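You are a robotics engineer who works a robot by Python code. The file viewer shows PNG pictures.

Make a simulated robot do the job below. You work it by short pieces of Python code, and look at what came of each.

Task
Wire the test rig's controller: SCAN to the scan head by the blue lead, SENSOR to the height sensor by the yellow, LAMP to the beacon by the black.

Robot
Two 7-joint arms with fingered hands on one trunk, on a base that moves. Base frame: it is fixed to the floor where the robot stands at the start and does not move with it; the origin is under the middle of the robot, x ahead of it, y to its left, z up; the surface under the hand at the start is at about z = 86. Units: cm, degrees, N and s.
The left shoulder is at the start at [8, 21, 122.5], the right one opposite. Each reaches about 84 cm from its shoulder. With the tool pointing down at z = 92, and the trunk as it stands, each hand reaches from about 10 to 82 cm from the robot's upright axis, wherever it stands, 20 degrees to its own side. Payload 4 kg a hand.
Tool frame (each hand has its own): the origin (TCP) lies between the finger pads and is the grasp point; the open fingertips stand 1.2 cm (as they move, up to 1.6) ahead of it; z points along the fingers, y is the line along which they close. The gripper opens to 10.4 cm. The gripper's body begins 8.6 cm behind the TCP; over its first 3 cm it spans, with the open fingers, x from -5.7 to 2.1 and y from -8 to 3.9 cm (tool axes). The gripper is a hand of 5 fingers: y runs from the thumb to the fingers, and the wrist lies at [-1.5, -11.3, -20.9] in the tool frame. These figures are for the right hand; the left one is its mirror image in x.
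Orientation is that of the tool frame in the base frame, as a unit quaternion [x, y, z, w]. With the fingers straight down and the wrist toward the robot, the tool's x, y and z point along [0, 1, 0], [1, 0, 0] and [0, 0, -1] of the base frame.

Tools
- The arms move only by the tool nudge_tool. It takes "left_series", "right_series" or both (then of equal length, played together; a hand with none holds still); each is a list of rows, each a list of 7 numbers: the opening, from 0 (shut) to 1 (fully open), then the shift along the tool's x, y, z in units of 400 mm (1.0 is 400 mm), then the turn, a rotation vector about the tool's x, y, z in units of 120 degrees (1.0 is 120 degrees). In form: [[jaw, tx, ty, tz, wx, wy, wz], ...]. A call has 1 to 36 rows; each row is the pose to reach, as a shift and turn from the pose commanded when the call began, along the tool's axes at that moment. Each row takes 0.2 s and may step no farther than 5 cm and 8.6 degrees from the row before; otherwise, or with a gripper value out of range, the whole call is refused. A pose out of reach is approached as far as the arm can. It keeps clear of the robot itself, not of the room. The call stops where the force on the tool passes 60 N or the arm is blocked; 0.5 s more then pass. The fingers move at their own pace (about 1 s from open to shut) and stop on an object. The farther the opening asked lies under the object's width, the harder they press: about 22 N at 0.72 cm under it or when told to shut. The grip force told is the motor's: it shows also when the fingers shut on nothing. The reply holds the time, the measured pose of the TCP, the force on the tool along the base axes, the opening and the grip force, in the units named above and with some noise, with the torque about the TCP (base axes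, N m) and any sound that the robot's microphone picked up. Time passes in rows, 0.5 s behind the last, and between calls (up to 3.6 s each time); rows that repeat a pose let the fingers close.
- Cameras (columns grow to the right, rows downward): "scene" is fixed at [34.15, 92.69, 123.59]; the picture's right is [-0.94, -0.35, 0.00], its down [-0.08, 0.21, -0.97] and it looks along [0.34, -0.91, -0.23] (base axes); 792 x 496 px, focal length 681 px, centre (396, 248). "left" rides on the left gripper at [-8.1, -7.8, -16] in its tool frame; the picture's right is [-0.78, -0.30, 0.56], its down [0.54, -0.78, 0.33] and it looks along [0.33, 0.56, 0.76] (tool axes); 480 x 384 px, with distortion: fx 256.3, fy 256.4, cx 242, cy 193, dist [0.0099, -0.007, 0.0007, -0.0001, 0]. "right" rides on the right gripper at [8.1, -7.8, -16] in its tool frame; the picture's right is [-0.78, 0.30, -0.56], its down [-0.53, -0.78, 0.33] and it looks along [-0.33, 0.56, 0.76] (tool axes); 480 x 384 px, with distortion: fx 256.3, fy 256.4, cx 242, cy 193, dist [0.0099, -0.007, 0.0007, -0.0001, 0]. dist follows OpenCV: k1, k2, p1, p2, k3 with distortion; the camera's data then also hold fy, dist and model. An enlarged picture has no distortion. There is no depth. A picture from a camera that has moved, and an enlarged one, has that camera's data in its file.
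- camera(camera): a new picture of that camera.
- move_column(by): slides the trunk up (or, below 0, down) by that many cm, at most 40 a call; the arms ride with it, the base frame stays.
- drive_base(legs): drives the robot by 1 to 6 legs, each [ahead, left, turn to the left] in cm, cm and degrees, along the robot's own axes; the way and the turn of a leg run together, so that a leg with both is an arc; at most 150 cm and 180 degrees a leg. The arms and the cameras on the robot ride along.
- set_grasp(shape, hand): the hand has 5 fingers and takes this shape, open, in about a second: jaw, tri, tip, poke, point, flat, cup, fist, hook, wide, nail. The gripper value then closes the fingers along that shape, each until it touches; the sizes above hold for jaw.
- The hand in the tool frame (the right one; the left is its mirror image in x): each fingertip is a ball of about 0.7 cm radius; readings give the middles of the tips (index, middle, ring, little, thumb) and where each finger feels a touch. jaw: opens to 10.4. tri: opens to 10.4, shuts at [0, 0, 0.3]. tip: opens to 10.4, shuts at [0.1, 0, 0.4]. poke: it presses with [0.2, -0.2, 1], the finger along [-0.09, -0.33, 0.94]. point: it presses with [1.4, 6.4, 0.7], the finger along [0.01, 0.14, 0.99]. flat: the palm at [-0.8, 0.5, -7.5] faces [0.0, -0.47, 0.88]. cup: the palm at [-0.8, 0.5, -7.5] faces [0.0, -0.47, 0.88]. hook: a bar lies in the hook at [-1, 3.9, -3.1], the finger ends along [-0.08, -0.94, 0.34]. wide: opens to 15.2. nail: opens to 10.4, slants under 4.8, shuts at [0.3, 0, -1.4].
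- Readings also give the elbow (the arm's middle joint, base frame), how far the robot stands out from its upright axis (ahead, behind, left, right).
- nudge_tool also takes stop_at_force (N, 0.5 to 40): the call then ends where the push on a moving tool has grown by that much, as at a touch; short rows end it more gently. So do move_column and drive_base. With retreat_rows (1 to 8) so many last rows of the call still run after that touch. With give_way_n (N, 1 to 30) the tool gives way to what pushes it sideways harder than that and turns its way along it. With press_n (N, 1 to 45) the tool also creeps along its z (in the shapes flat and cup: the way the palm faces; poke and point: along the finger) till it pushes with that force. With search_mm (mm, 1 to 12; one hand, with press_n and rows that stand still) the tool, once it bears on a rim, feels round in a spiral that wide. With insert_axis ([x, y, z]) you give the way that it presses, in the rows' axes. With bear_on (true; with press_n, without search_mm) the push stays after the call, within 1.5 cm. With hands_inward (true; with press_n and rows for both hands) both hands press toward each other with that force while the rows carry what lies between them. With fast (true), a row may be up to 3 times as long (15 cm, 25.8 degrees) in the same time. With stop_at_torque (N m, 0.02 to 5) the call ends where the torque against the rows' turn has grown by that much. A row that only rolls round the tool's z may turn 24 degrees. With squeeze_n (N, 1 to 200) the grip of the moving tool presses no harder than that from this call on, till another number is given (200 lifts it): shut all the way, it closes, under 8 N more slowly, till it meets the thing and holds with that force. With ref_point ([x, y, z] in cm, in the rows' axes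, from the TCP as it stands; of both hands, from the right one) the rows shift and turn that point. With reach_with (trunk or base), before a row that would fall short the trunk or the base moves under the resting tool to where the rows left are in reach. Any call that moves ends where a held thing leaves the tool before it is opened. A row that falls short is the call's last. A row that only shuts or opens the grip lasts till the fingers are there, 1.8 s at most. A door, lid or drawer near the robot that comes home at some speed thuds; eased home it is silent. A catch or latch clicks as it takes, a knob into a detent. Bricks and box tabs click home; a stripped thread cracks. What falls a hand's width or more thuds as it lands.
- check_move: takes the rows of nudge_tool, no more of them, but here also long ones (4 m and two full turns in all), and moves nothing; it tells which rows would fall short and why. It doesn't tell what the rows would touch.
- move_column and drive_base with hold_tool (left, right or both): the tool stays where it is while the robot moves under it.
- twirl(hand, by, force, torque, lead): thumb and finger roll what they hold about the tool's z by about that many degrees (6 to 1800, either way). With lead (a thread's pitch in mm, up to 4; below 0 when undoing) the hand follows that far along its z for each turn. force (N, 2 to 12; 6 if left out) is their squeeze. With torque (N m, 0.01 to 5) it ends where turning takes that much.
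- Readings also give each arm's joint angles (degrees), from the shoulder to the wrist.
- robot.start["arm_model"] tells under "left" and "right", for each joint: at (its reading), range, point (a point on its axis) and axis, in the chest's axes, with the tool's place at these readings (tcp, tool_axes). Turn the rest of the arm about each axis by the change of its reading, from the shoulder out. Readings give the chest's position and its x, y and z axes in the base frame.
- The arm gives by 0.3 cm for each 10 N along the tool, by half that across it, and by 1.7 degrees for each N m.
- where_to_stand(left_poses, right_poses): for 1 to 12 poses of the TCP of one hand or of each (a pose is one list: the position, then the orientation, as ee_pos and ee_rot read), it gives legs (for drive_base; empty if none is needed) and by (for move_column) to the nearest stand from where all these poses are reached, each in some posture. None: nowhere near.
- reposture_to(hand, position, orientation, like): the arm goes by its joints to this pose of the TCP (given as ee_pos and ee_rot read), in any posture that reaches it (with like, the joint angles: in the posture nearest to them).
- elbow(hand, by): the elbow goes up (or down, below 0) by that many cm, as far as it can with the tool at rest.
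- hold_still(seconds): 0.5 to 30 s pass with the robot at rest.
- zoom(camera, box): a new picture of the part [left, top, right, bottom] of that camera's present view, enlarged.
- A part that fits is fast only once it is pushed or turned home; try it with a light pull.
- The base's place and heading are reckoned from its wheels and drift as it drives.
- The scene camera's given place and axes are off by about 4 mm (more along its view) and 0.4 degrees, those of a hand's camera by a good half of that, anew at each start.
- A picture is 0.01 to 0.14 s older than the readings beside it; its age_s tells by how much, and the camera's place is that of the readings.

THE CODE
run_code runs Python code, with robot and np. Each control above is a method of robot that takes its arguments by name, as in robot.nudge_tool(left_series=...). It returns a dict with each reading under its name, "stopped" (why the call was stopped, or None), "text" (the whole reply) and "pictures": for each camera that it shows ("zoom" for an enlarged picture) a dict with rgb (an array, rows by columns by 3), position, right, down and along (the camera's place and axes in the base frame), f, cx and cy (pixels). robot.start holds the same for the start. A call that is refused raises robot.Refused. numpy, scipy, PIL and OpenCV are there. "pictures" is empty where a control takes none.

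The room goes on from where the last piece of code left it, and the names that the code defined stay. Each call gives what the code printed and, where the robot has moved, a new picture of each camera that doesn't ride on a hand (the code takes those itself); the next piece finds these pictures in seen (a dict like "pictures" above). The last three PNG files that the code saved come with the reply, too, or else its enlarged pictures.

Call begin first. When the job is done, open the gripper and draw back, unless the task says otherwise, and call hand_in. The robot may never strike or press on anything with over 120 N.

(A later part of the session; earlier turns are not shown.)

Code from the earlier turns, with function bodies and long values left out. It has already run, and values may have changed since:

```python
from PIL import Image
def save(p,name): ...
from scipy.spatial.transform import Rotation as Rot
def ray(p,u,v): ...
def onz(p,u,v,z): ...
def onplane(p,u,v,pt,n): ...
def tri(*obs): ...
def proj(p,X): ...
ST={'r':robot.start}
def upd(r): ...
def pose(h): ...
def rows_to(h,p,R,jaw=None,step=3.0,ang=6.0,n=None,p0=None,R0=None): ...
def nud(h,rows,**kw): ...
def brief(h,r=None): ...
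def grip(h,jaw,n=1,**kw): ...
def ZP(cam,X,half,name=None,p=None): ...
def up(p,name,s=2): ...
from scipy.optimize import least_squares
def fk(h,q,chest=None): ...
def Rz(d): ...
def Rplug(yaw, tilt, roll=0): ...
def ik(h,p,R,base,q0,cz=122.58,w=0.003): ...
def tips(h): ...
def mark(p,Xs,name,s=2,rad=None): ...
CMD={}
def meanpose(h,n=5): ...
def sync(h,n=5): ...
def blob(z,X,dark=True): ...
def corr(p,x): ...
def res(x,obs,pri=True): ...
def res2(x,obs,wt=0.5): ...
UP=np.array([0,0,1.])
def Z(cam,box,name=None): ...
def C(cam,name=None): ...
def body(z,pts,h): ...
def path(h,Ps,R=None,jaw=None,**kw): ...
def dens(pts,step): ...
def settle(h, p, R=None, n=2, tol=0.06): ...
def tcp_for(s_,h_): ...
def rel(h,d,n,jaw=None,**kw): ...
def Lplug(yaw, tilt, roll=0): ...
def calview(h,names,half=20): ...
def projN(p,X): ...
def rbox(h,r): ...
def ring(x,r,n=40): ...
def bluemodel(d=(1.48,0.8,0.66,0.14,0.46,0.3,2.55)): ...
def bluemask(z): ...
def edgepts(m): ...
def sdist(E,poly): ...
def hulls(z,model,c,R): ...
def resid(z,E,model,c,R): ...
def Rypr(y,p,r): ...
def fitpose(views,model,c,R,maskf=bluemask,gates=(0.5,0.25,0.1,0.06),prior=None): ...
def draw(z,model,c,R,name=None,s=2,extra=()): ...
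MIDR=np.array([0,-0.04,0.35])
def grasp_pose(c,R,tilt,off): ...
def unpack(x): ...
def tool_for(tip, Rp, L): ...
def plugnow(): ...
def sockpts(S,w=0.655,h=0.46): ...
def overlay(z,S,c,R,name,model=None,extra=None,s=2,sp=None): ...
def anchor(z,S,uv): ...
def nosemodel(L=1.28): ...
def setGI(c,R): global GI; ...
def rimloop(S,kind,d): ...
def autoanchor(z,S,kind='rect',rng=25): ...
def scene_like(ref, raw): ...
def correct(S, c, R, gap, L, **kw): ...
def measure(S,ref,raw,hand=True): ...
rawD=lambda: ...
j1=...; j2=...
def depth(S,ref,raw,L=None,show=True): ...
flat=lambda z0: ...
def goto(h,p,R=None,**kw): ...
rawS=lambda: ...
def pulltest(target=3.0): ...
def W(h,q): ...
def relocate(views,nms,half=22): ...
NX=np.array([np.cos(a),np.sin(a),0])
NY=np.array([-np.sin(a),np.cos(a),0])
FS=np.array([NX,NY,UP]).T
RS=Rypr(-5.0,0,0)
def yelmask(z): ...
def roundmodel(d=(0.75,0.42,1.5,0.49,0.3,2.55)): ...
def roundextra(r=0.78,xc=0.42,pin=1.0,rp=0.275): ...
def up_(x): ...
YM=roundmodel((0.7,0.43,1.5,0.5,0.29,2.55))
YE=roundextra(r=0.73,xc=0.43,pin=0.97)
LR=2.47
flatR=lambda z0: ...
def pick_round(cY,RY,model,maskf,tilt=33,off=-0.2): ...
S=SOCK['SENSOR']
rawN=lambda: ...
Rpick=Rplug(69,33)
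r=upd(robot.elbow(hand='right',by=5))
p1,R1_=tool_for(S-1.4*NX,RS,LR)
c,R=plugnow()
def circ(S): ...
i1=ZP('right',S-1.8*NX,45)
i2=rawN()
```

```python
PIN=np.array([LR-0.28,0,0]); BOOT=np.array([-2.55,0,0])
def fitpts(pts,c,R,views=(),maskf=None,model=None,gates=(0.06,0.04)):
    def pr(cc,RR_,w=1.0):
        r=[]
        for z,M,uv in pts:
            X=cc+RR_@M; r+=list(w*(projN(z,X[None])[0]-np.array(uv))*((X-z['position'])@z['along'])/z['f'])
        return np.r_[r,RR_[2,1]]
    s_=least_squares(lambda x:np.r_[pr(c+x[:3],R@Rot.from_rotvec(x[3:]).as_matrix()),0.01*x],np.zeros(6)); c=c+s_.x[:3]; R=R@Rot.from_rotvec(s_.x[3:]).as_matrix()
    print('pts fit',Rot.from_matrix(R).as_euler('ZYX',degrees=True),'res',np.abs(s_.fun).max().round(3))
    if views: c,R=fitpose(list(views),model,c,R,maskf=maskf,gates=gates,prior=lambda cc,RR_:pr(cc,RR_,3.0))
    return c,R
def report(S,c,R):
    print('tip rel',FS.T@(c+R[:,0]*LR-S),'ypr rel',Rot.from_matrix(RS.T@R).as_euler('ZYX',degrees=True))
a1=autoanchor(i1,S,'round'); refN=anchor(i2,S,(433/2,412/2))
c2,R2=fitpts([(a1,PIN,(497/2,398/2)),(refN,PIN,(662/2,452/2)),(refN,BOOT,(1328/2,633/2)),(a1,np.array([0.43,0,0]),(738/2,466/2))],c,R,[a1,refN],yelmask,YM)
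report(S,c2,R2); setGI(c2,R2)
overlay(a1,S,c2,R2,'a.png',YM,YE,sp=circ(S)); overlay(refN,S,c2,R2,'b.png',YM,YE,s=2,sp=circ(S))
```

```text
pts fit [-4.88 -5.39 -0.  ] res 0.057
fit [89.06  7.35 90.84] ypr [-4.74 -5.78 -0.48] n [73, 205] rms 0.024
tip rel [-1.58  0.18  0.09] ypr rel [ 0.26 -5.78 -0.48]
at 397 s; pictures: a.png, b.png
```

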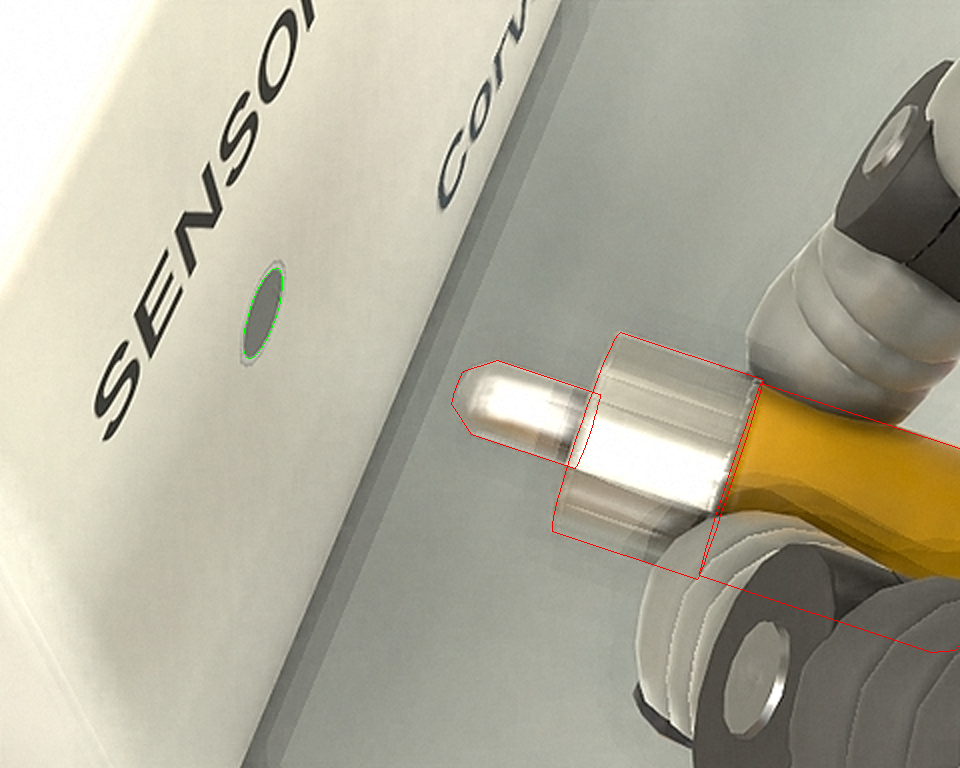

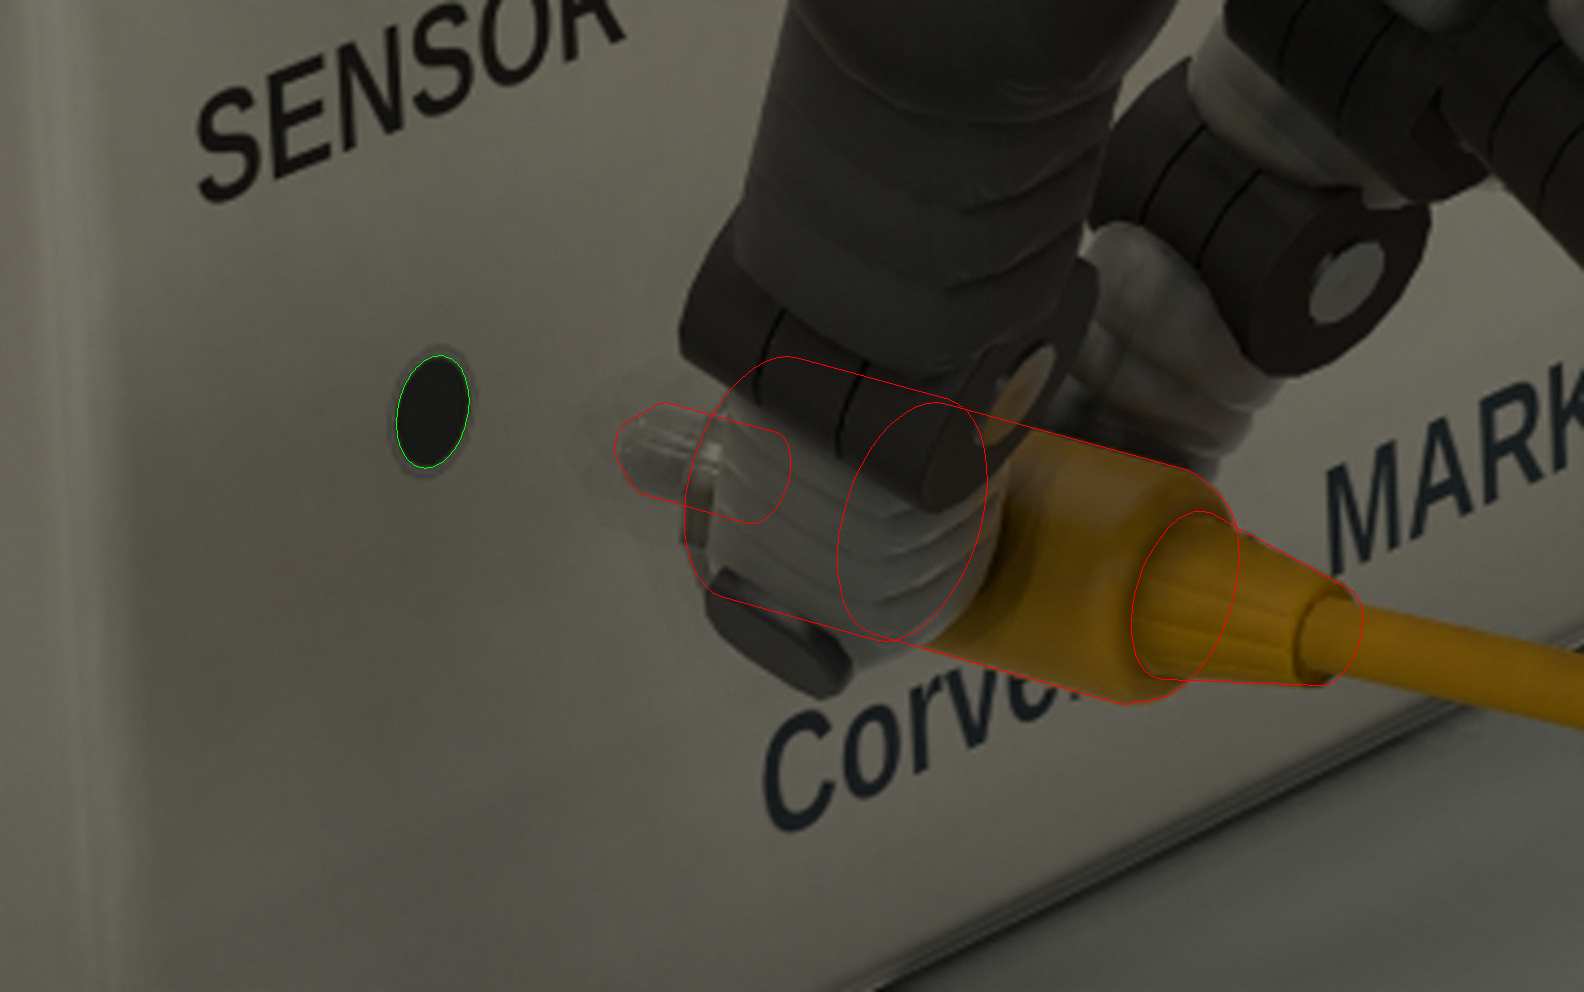

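```python
def look(S,ref,raw,half=40):
    global j1,j2
    c,R=plugnow(); j1=autoanchor(ZP('right',S-1.3*NX,half),S,'round'); j2=scene_like(ref,raw)
    return c,R
def show(S,c,R):
    overlay(j1,S,c,R,'a.png',YM,YE,sp=circ(S)); overlay(j2,S,c,R,'b.png',YM,YE,s=2,sp=circ(S))
def measureY(S,ref,raw):
    c,R=look(S,ref,raw)
    # the plug rides with the hand camera: shift the start value with that camera's anchoring
    c,R=fitpose([j1,j2],YM,c,R,maskf=yelmask,gates=(0.15,0.08,0.04,0.03),prior=lambda cc,RR_:np.r_[RR_[2,1],0.5*Rot.from_matrix(R.T@RR_).as_rotvec()])
    report(S,c,R); show(S,c,R); setGI(c,R); return c,R
correct(S,c2,R2,0.4,LR,stop_at_force=3)
c2,R2=measureY(S,refN,rawN)
```

```text
right pos [89.87, 6.73, 91.57] F [0.5, -0.7, 0.1] M [0.0, 0.0, -0.03] w 0.66 g 7.8 stop: None
fit [90.15  7.28 91.08] ypr [-4.97 -0.84  0.1 ] n [2, 208] rms 0.01
tip rel [-0.48  0.2   0.11] ypr rel [ 0.03 -0.84  0.1 ]
at 399 s; pictures: scene, a.png, b.png
```

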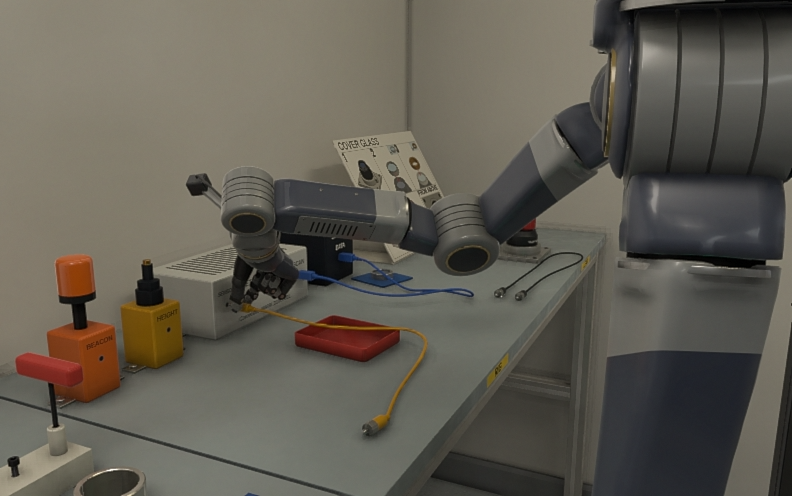

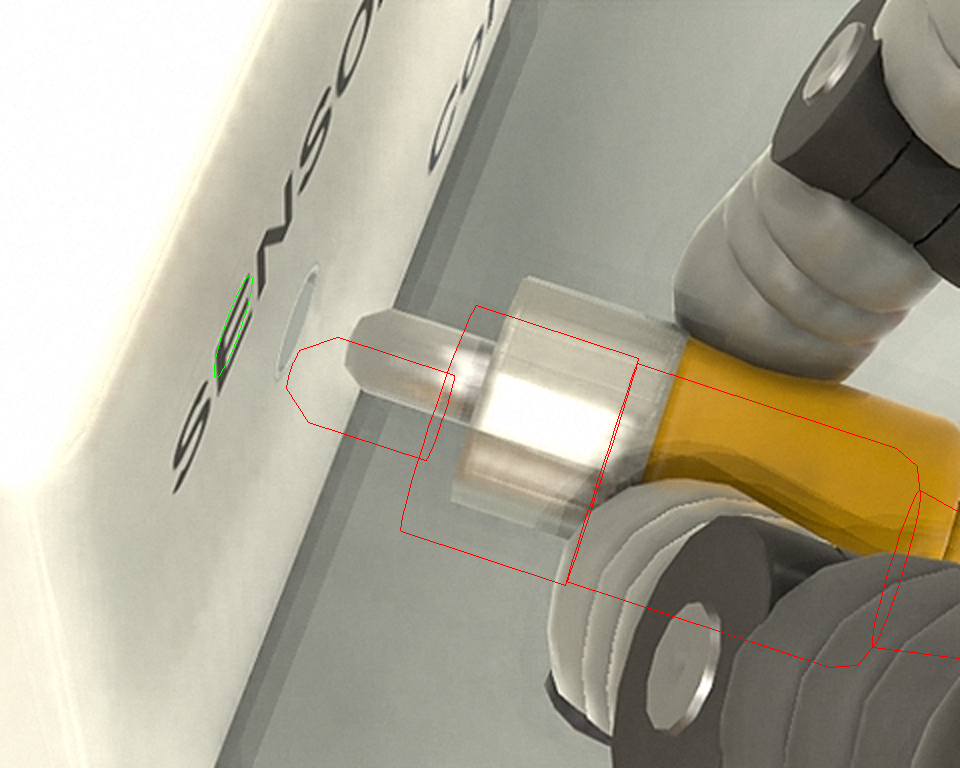

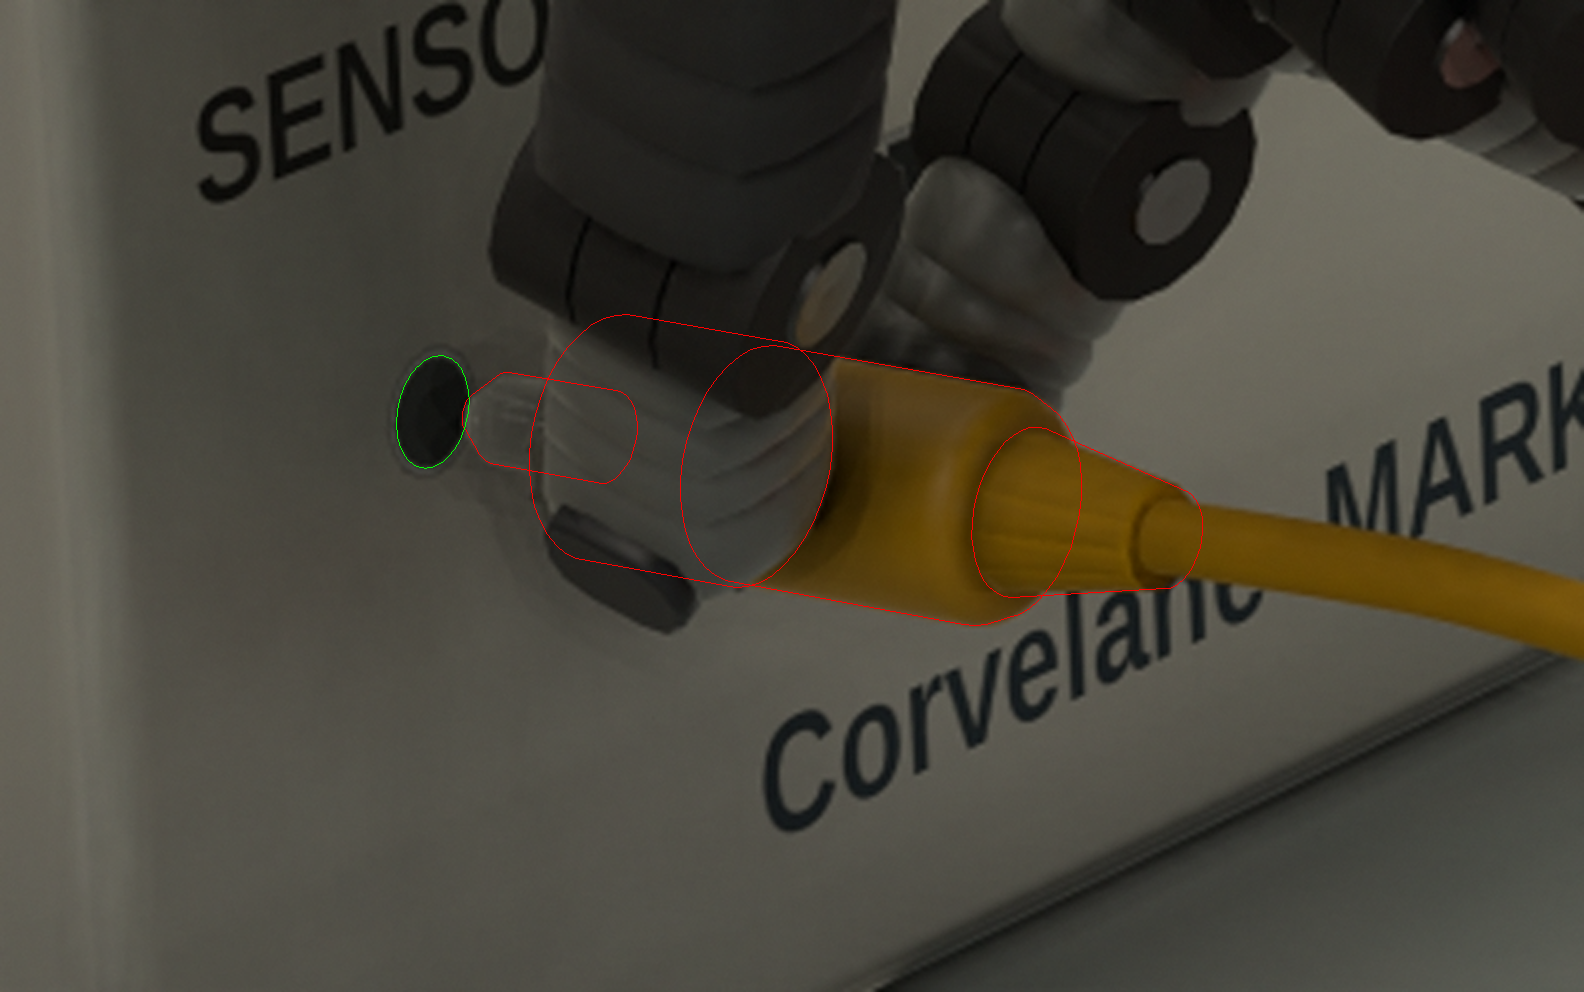

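```python
COL=np.array([0.43,0,0])
j1=anchor(j1,S,(297/2,322/2))
c2,R2=fitpts([(j1,PIN,(388/2,352/2)),(j1,COL,(656/2,444/2)),(j2,BOOT,(1167/2,540/2)),(j2,PIN,(508/2,420/2))],c2,R2,[j1,j2],yelmask,YM)
report(S,c2,R2); show(S,c2,R2); setGI(c2,R2)
```

```text
pts fit [-5.29 -0.96  0.  ] res 0.025
fit [90.25  7.13 91.02] ypr [-4.49 -1.03  0.1 ] n [102, 209] rms 0.015
tip rel [-0.35  0.07  0.06] ypr rel [ 0.51 -1.03  0.1 ]
at 399 s; pictures: a.png, b.png
```

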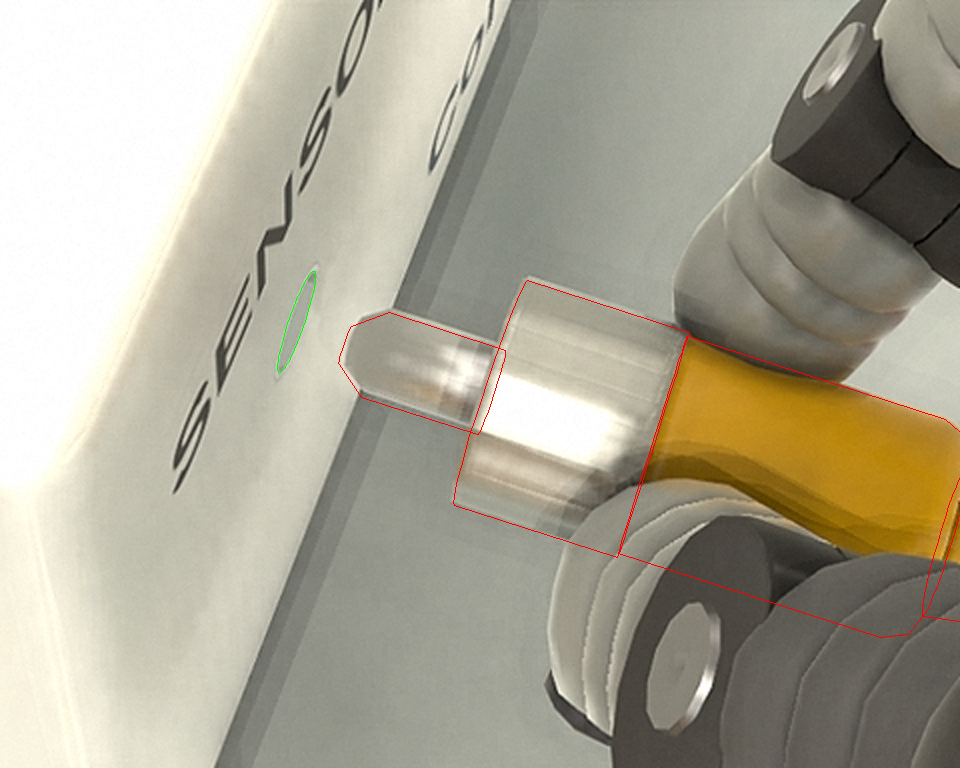

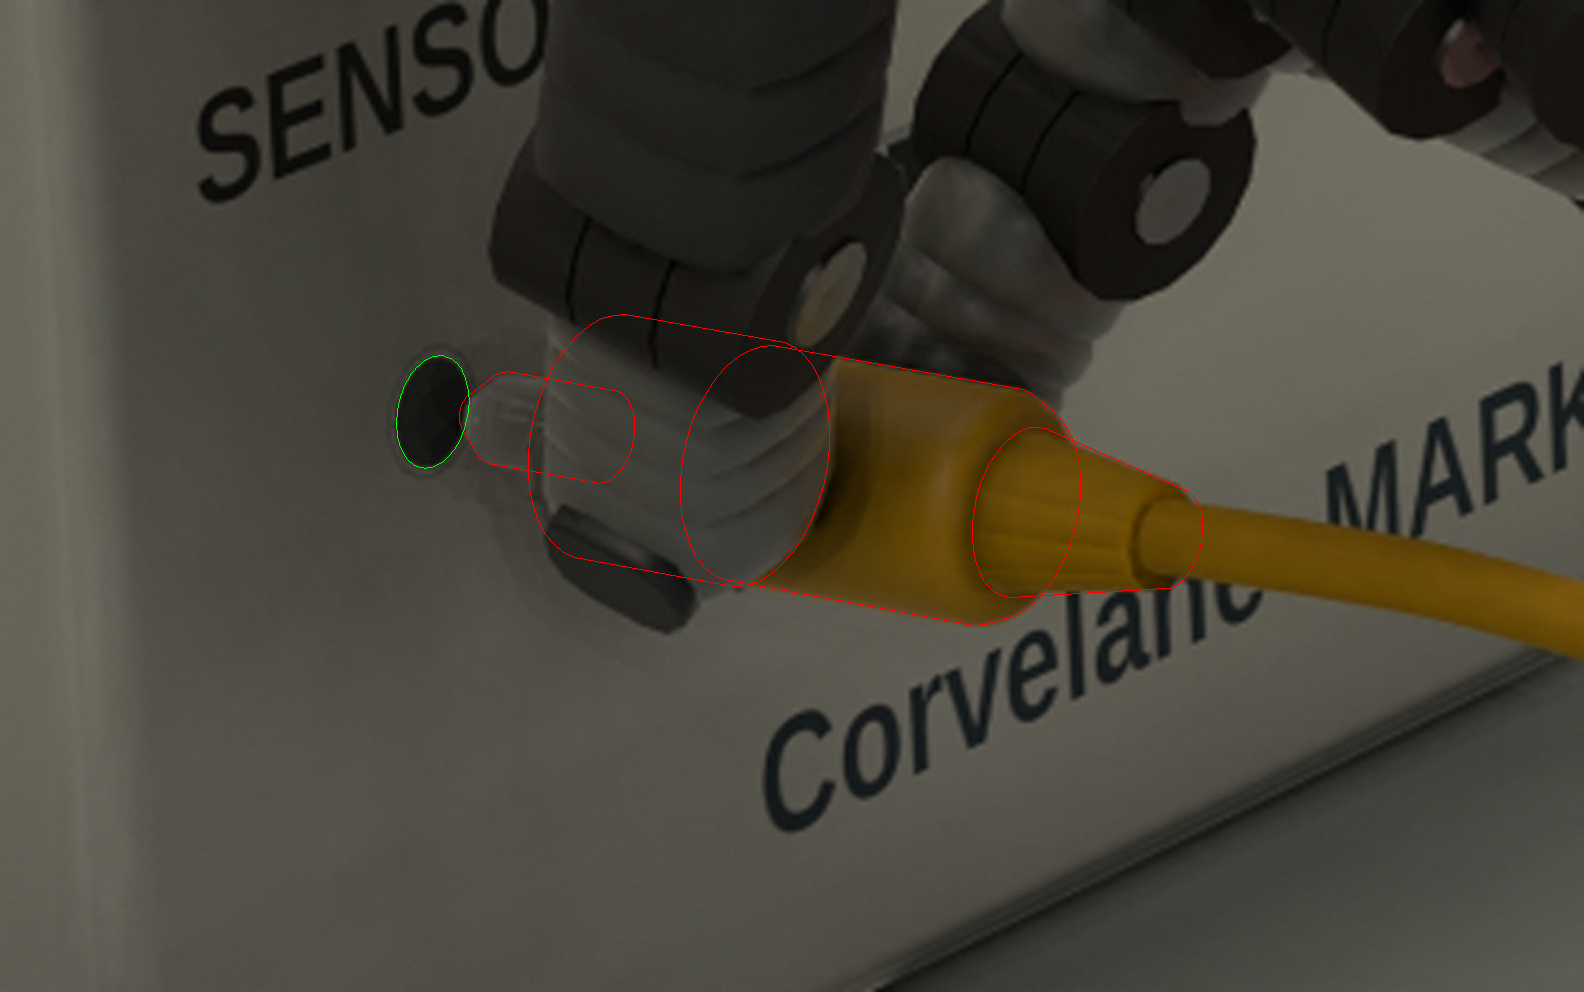

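```python
def peek(S,ref,raw):
    global j1,j2
    j1=ZP('right',S-1.3*NX,40); j2=scene_like(ref,raw); up(j1,'a.png'); c,R=plugnow()
    im=j2['rgb'].copy(); Image.fromarray(np.clip(im.astype(float)*1.6,0,255).astype(np.uint8)).save('b.png')
r=rel('right',NX*0.3-NY*0.06-UP*0.05,3,stop_at_force=3)
r=rel('right',NX*0.5,8,stop_at_force=4)
peek(S,refN,rawN)
```

```text
right pos [90.12, 6.83, 91.58] F [0.1, -0.4, -0.2] M [-0.01, 0.01, -0.04] w 0.66 g 8.1 stop: None
[[0.03, 0.33, 0.58], None, None, None, [0.11, -0.96, 0.33]]
right pos [90.58, 6.67, 91.64] F [-0.1, 0.4, -0.8] M [-0.01, 0.0, 0.0] w 0.46 g 8.0 stop: stopped in row 8 (right hand): the force on the tool changed by as much as was asked; the commanded pose now lies on the row's line, as far along as the tool got
None
at 403 s; pictures: scene, a.png, b.png
```

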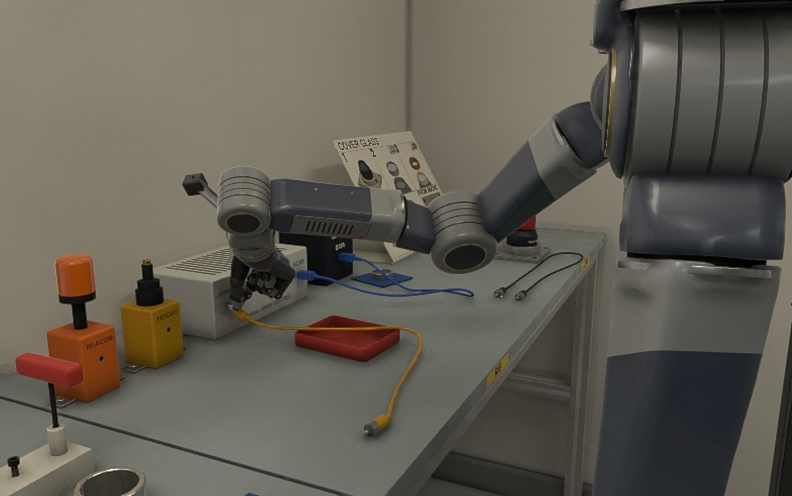

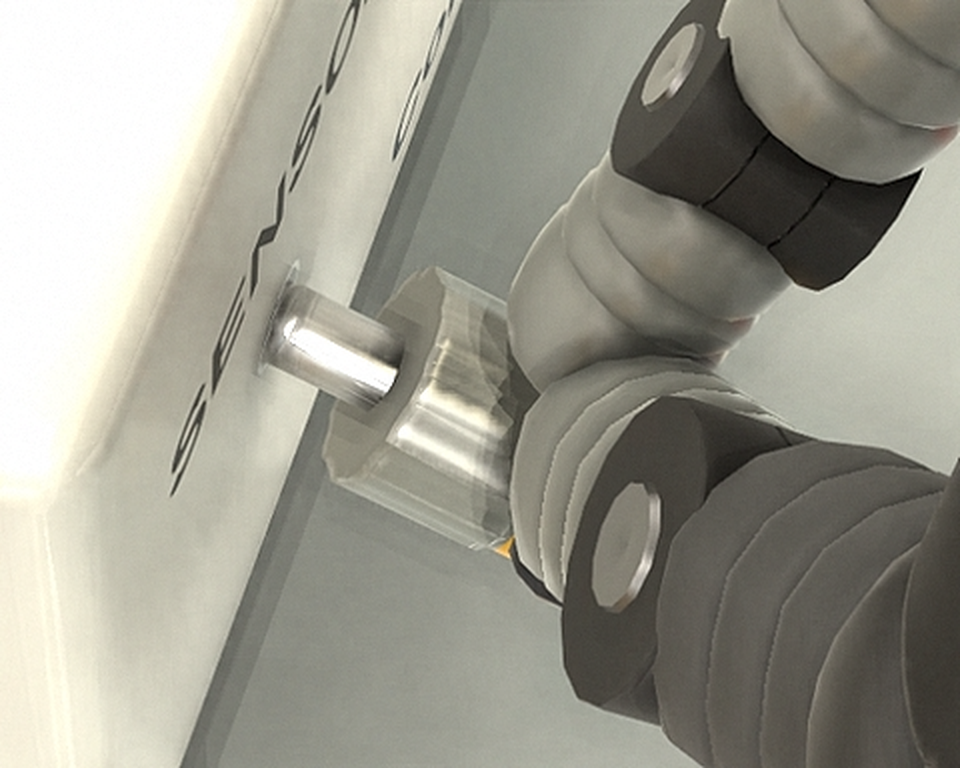

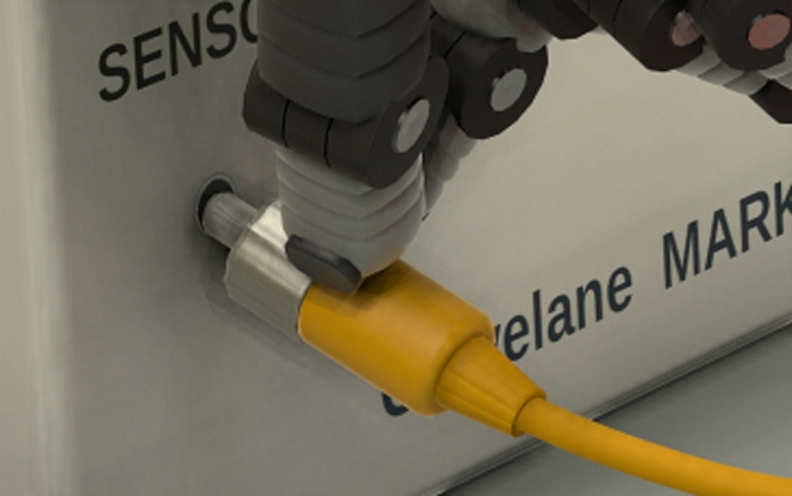

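```python
j1=anchor(j1,S,(278/2,318/2))
c3,R3=fitpts([(j1,PIN,(296/2,323/2)),(j1,np.array([1.5,0,0]),(388/2,370/2)),(j2,BOOT,(533,416)),(j2,PIN,(222,214))],c2,Rypr(-5,-25,0),[j2],yelmask,YM)
report(S,c3,R3); show(S,c3,R3)
p,R=pose('right'); print('pinch in plug',R3.T@(p+R@MIDR-c3))
```

```text
pts fit [ -4.53 -23.65  -0.  ] res 0.032
fit [90.99  6.96 90.01] ypr [ -4.39 -23.34  -0.13] n [241] rms 0.016
tip rel [ 0.19 -0.03 -0.02] ypr rel [  0.61 -23.34  -0.13]
pinch in plug [ 0.32 -0.28  1.3 ]
at 403 s; pictures: a.png, b.png
```

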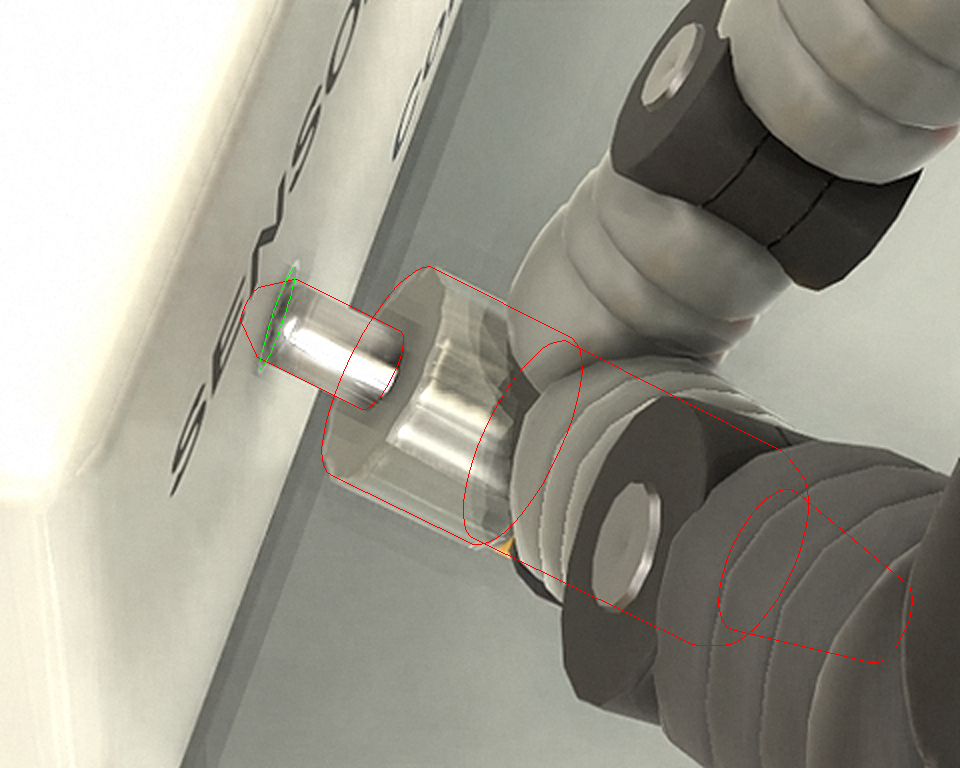

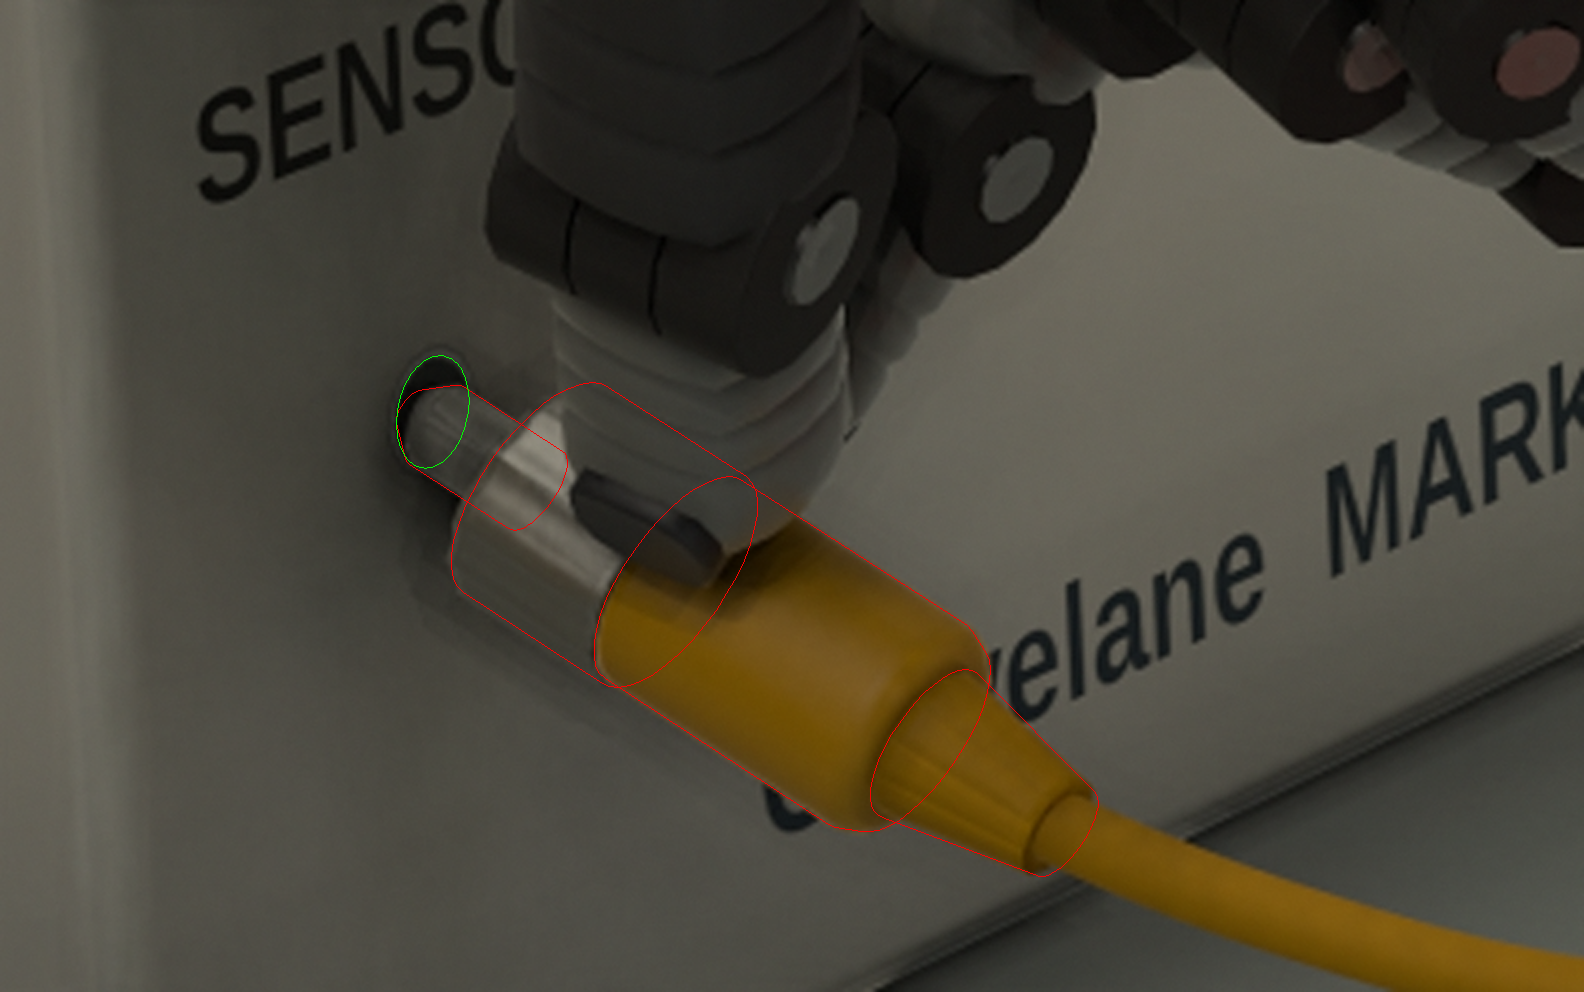

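```python
print(ST['r']['right_joint angles'])
sync('right',1)
goto('right',CMD['right'][0]+0.6*UP-0.4*NX,jaw=0.3,hold=3)
tg,Rt=grasp_pose(c3-0.08*R3[:,2]-0.1*NY,Rypr(-5,-23.3,0),26,-0.25)
print(robot.check_move(right_series=rows_to('right',tg,Rt,n=4))['text'][:200])
goto('right',tg+1.8*UP-0.3*NX,Rt,step=0.5,ang=3,hold=2); print(ST['r']['right_joint angles'],ST['r']['right_elbow'])
goto('right',tg,Rt,step=0.3,hold=4,stop_at_force=2.5)
j1=autoanchor(ZP('right',S-1.8*NX,45),S,'round',rng=16); j2=scene_like(refN,rawN); show(S,c3,R3)
T=tips('right'); print([R3.T@(t-c3) for t in T[[0,4]]])
```

```text
[14.1, 53.8, -52.5, 61.3, -4.7, -103.7, 132.9]
right pos [90.3, 6.55, 92.23] F [0.3, -0.1, 0.5] M [0.01, 0.0, -0.01] w 2.93 g 0.0 stop: None
every row is in reach
right fingertips at the last pose, as now bent (base frame): [[90.5, 4.7, 89.7], [86.3, 7.7, 92.4], [84.7, 8.2, 91.7], [83.4, 8.4, 91.3], [90.8, 9.3, 89.8]]
right pos [90.19, 6.99, 91.68] F [-0.4, -0.2, -0.5] M [-0.01, 0.01, 0.0] w 2.95 g 0.0 stop: None
[20.7, 42.2, -60.7, 73.4, -22.8, -94.6, 148.4] [52.93, -1.13, 99.5]
right pos [90.5, 6.9, 89.93] F [0.1, 0.5, -1.3] M [-0.02, 0.0, 0.02] w 2.95 g 0.0 stop: None
[array([-0.33, -2.31, -0.27]), array([-0.31,  2.38, -0.15])]
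at 409 s; pictures: scene, a.png, b.png
```

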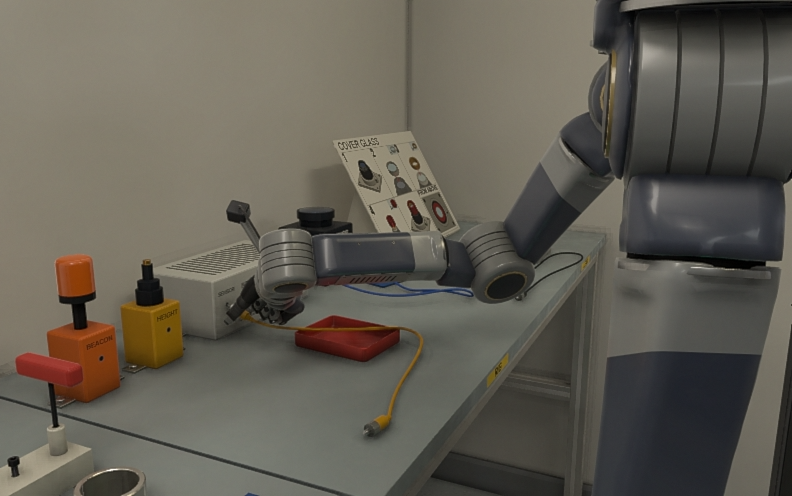

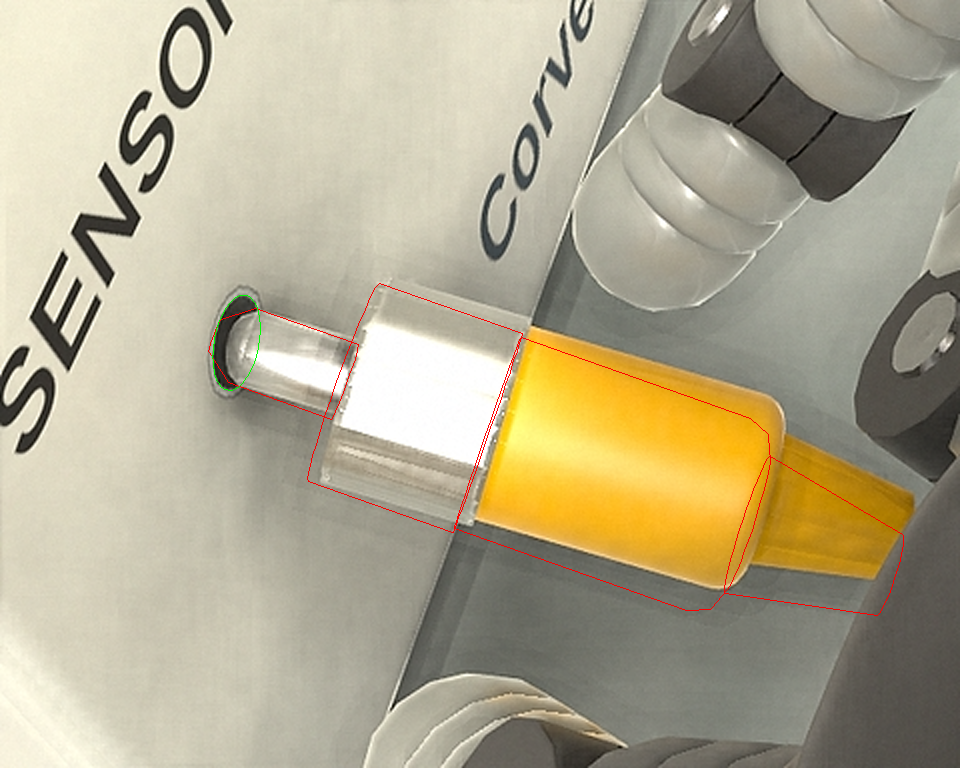

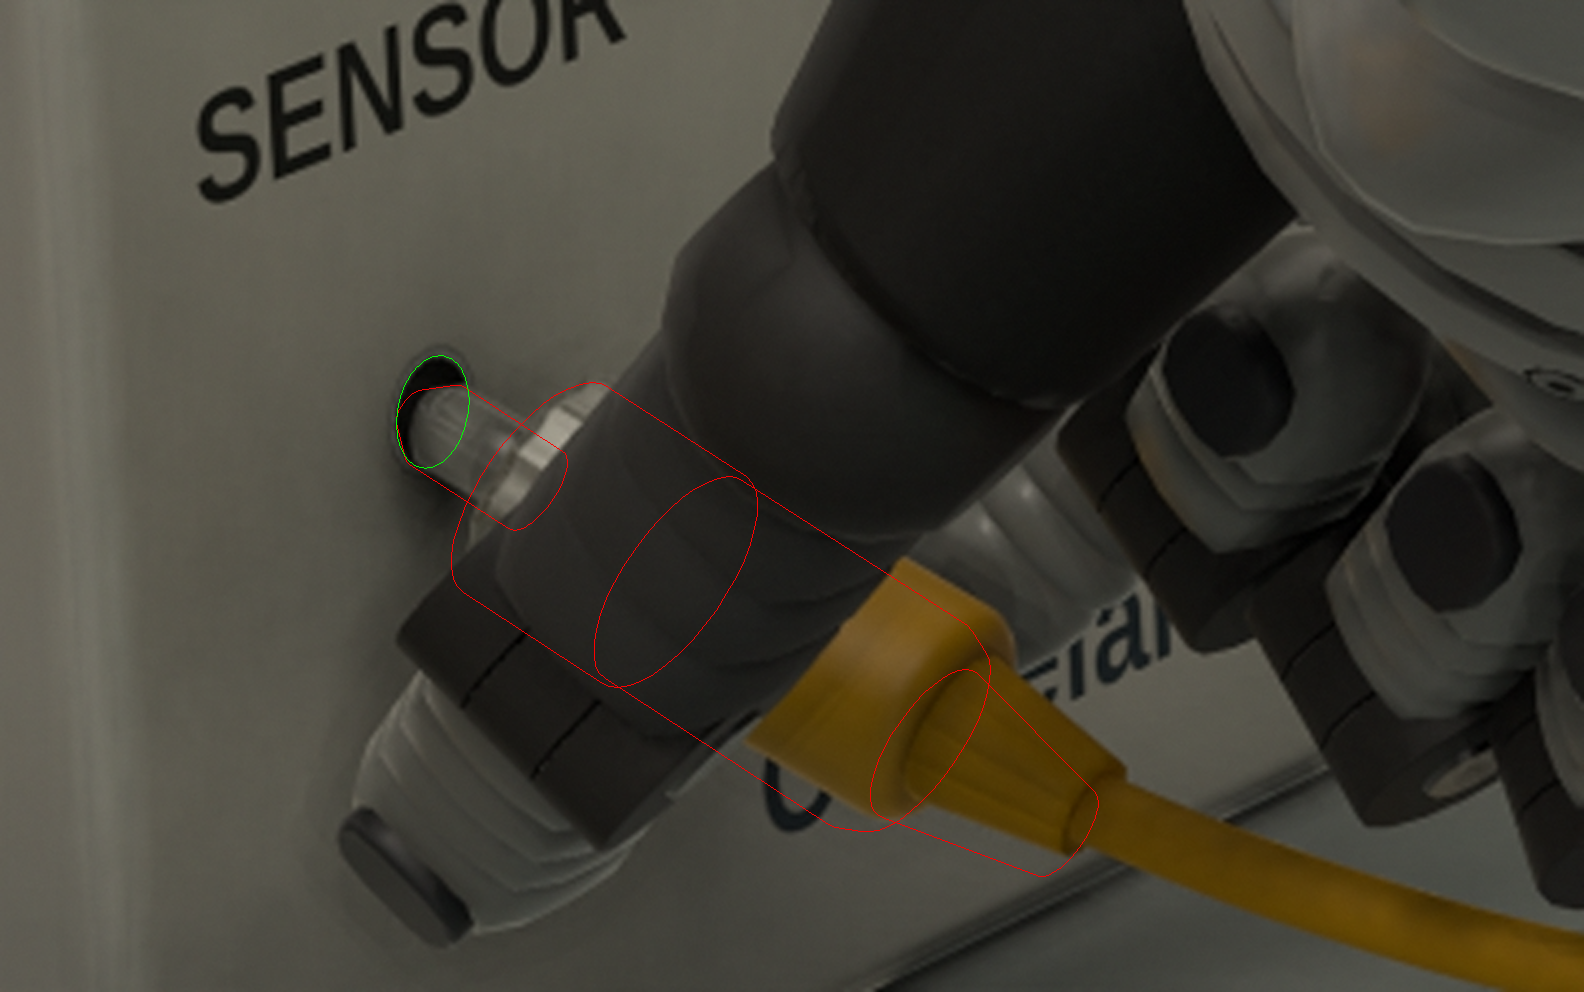

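```python
goto('right',CMD['right'][0]-0.35*NY+0.08*UP,hold=1)
r=grip('right',0.0,n=3,squeeze_n=20); brief('right',r); print(r.get('right_touch'),r['right_fingertips'])
j1=autoanchor(ZP('right',S-1.8*NX,45),S,'round',rng=16); j2=scene_like(refN,rawN); show(S,c3,R3)
```

```text
right pos [90.42, 6.46, 90.07] F [0.6, 0.8, 0.3] M [0.02, 0.0, 0.01] w 2.95 g 0.1 stop: None
right pos [90.42, 6.48, 90.06] F [-0.6, 0.6, 0.8] M [0.04, 0.01, 0.0] w 0.65 g 20.4 stop: None
[[0.11, 0.48, 0.25], None, None, None, [-0.06, -0.76, 0.23]] [[0.11, 0.91, 0.4], [-0.76, -0.44, -5.31], [-2.56, -0.7, -6.09], [-3.55, -0.83, -6.71], [-0.1, -1.36, 0.23]]
at 411 s; pictures: scene, a.png, b.png
```

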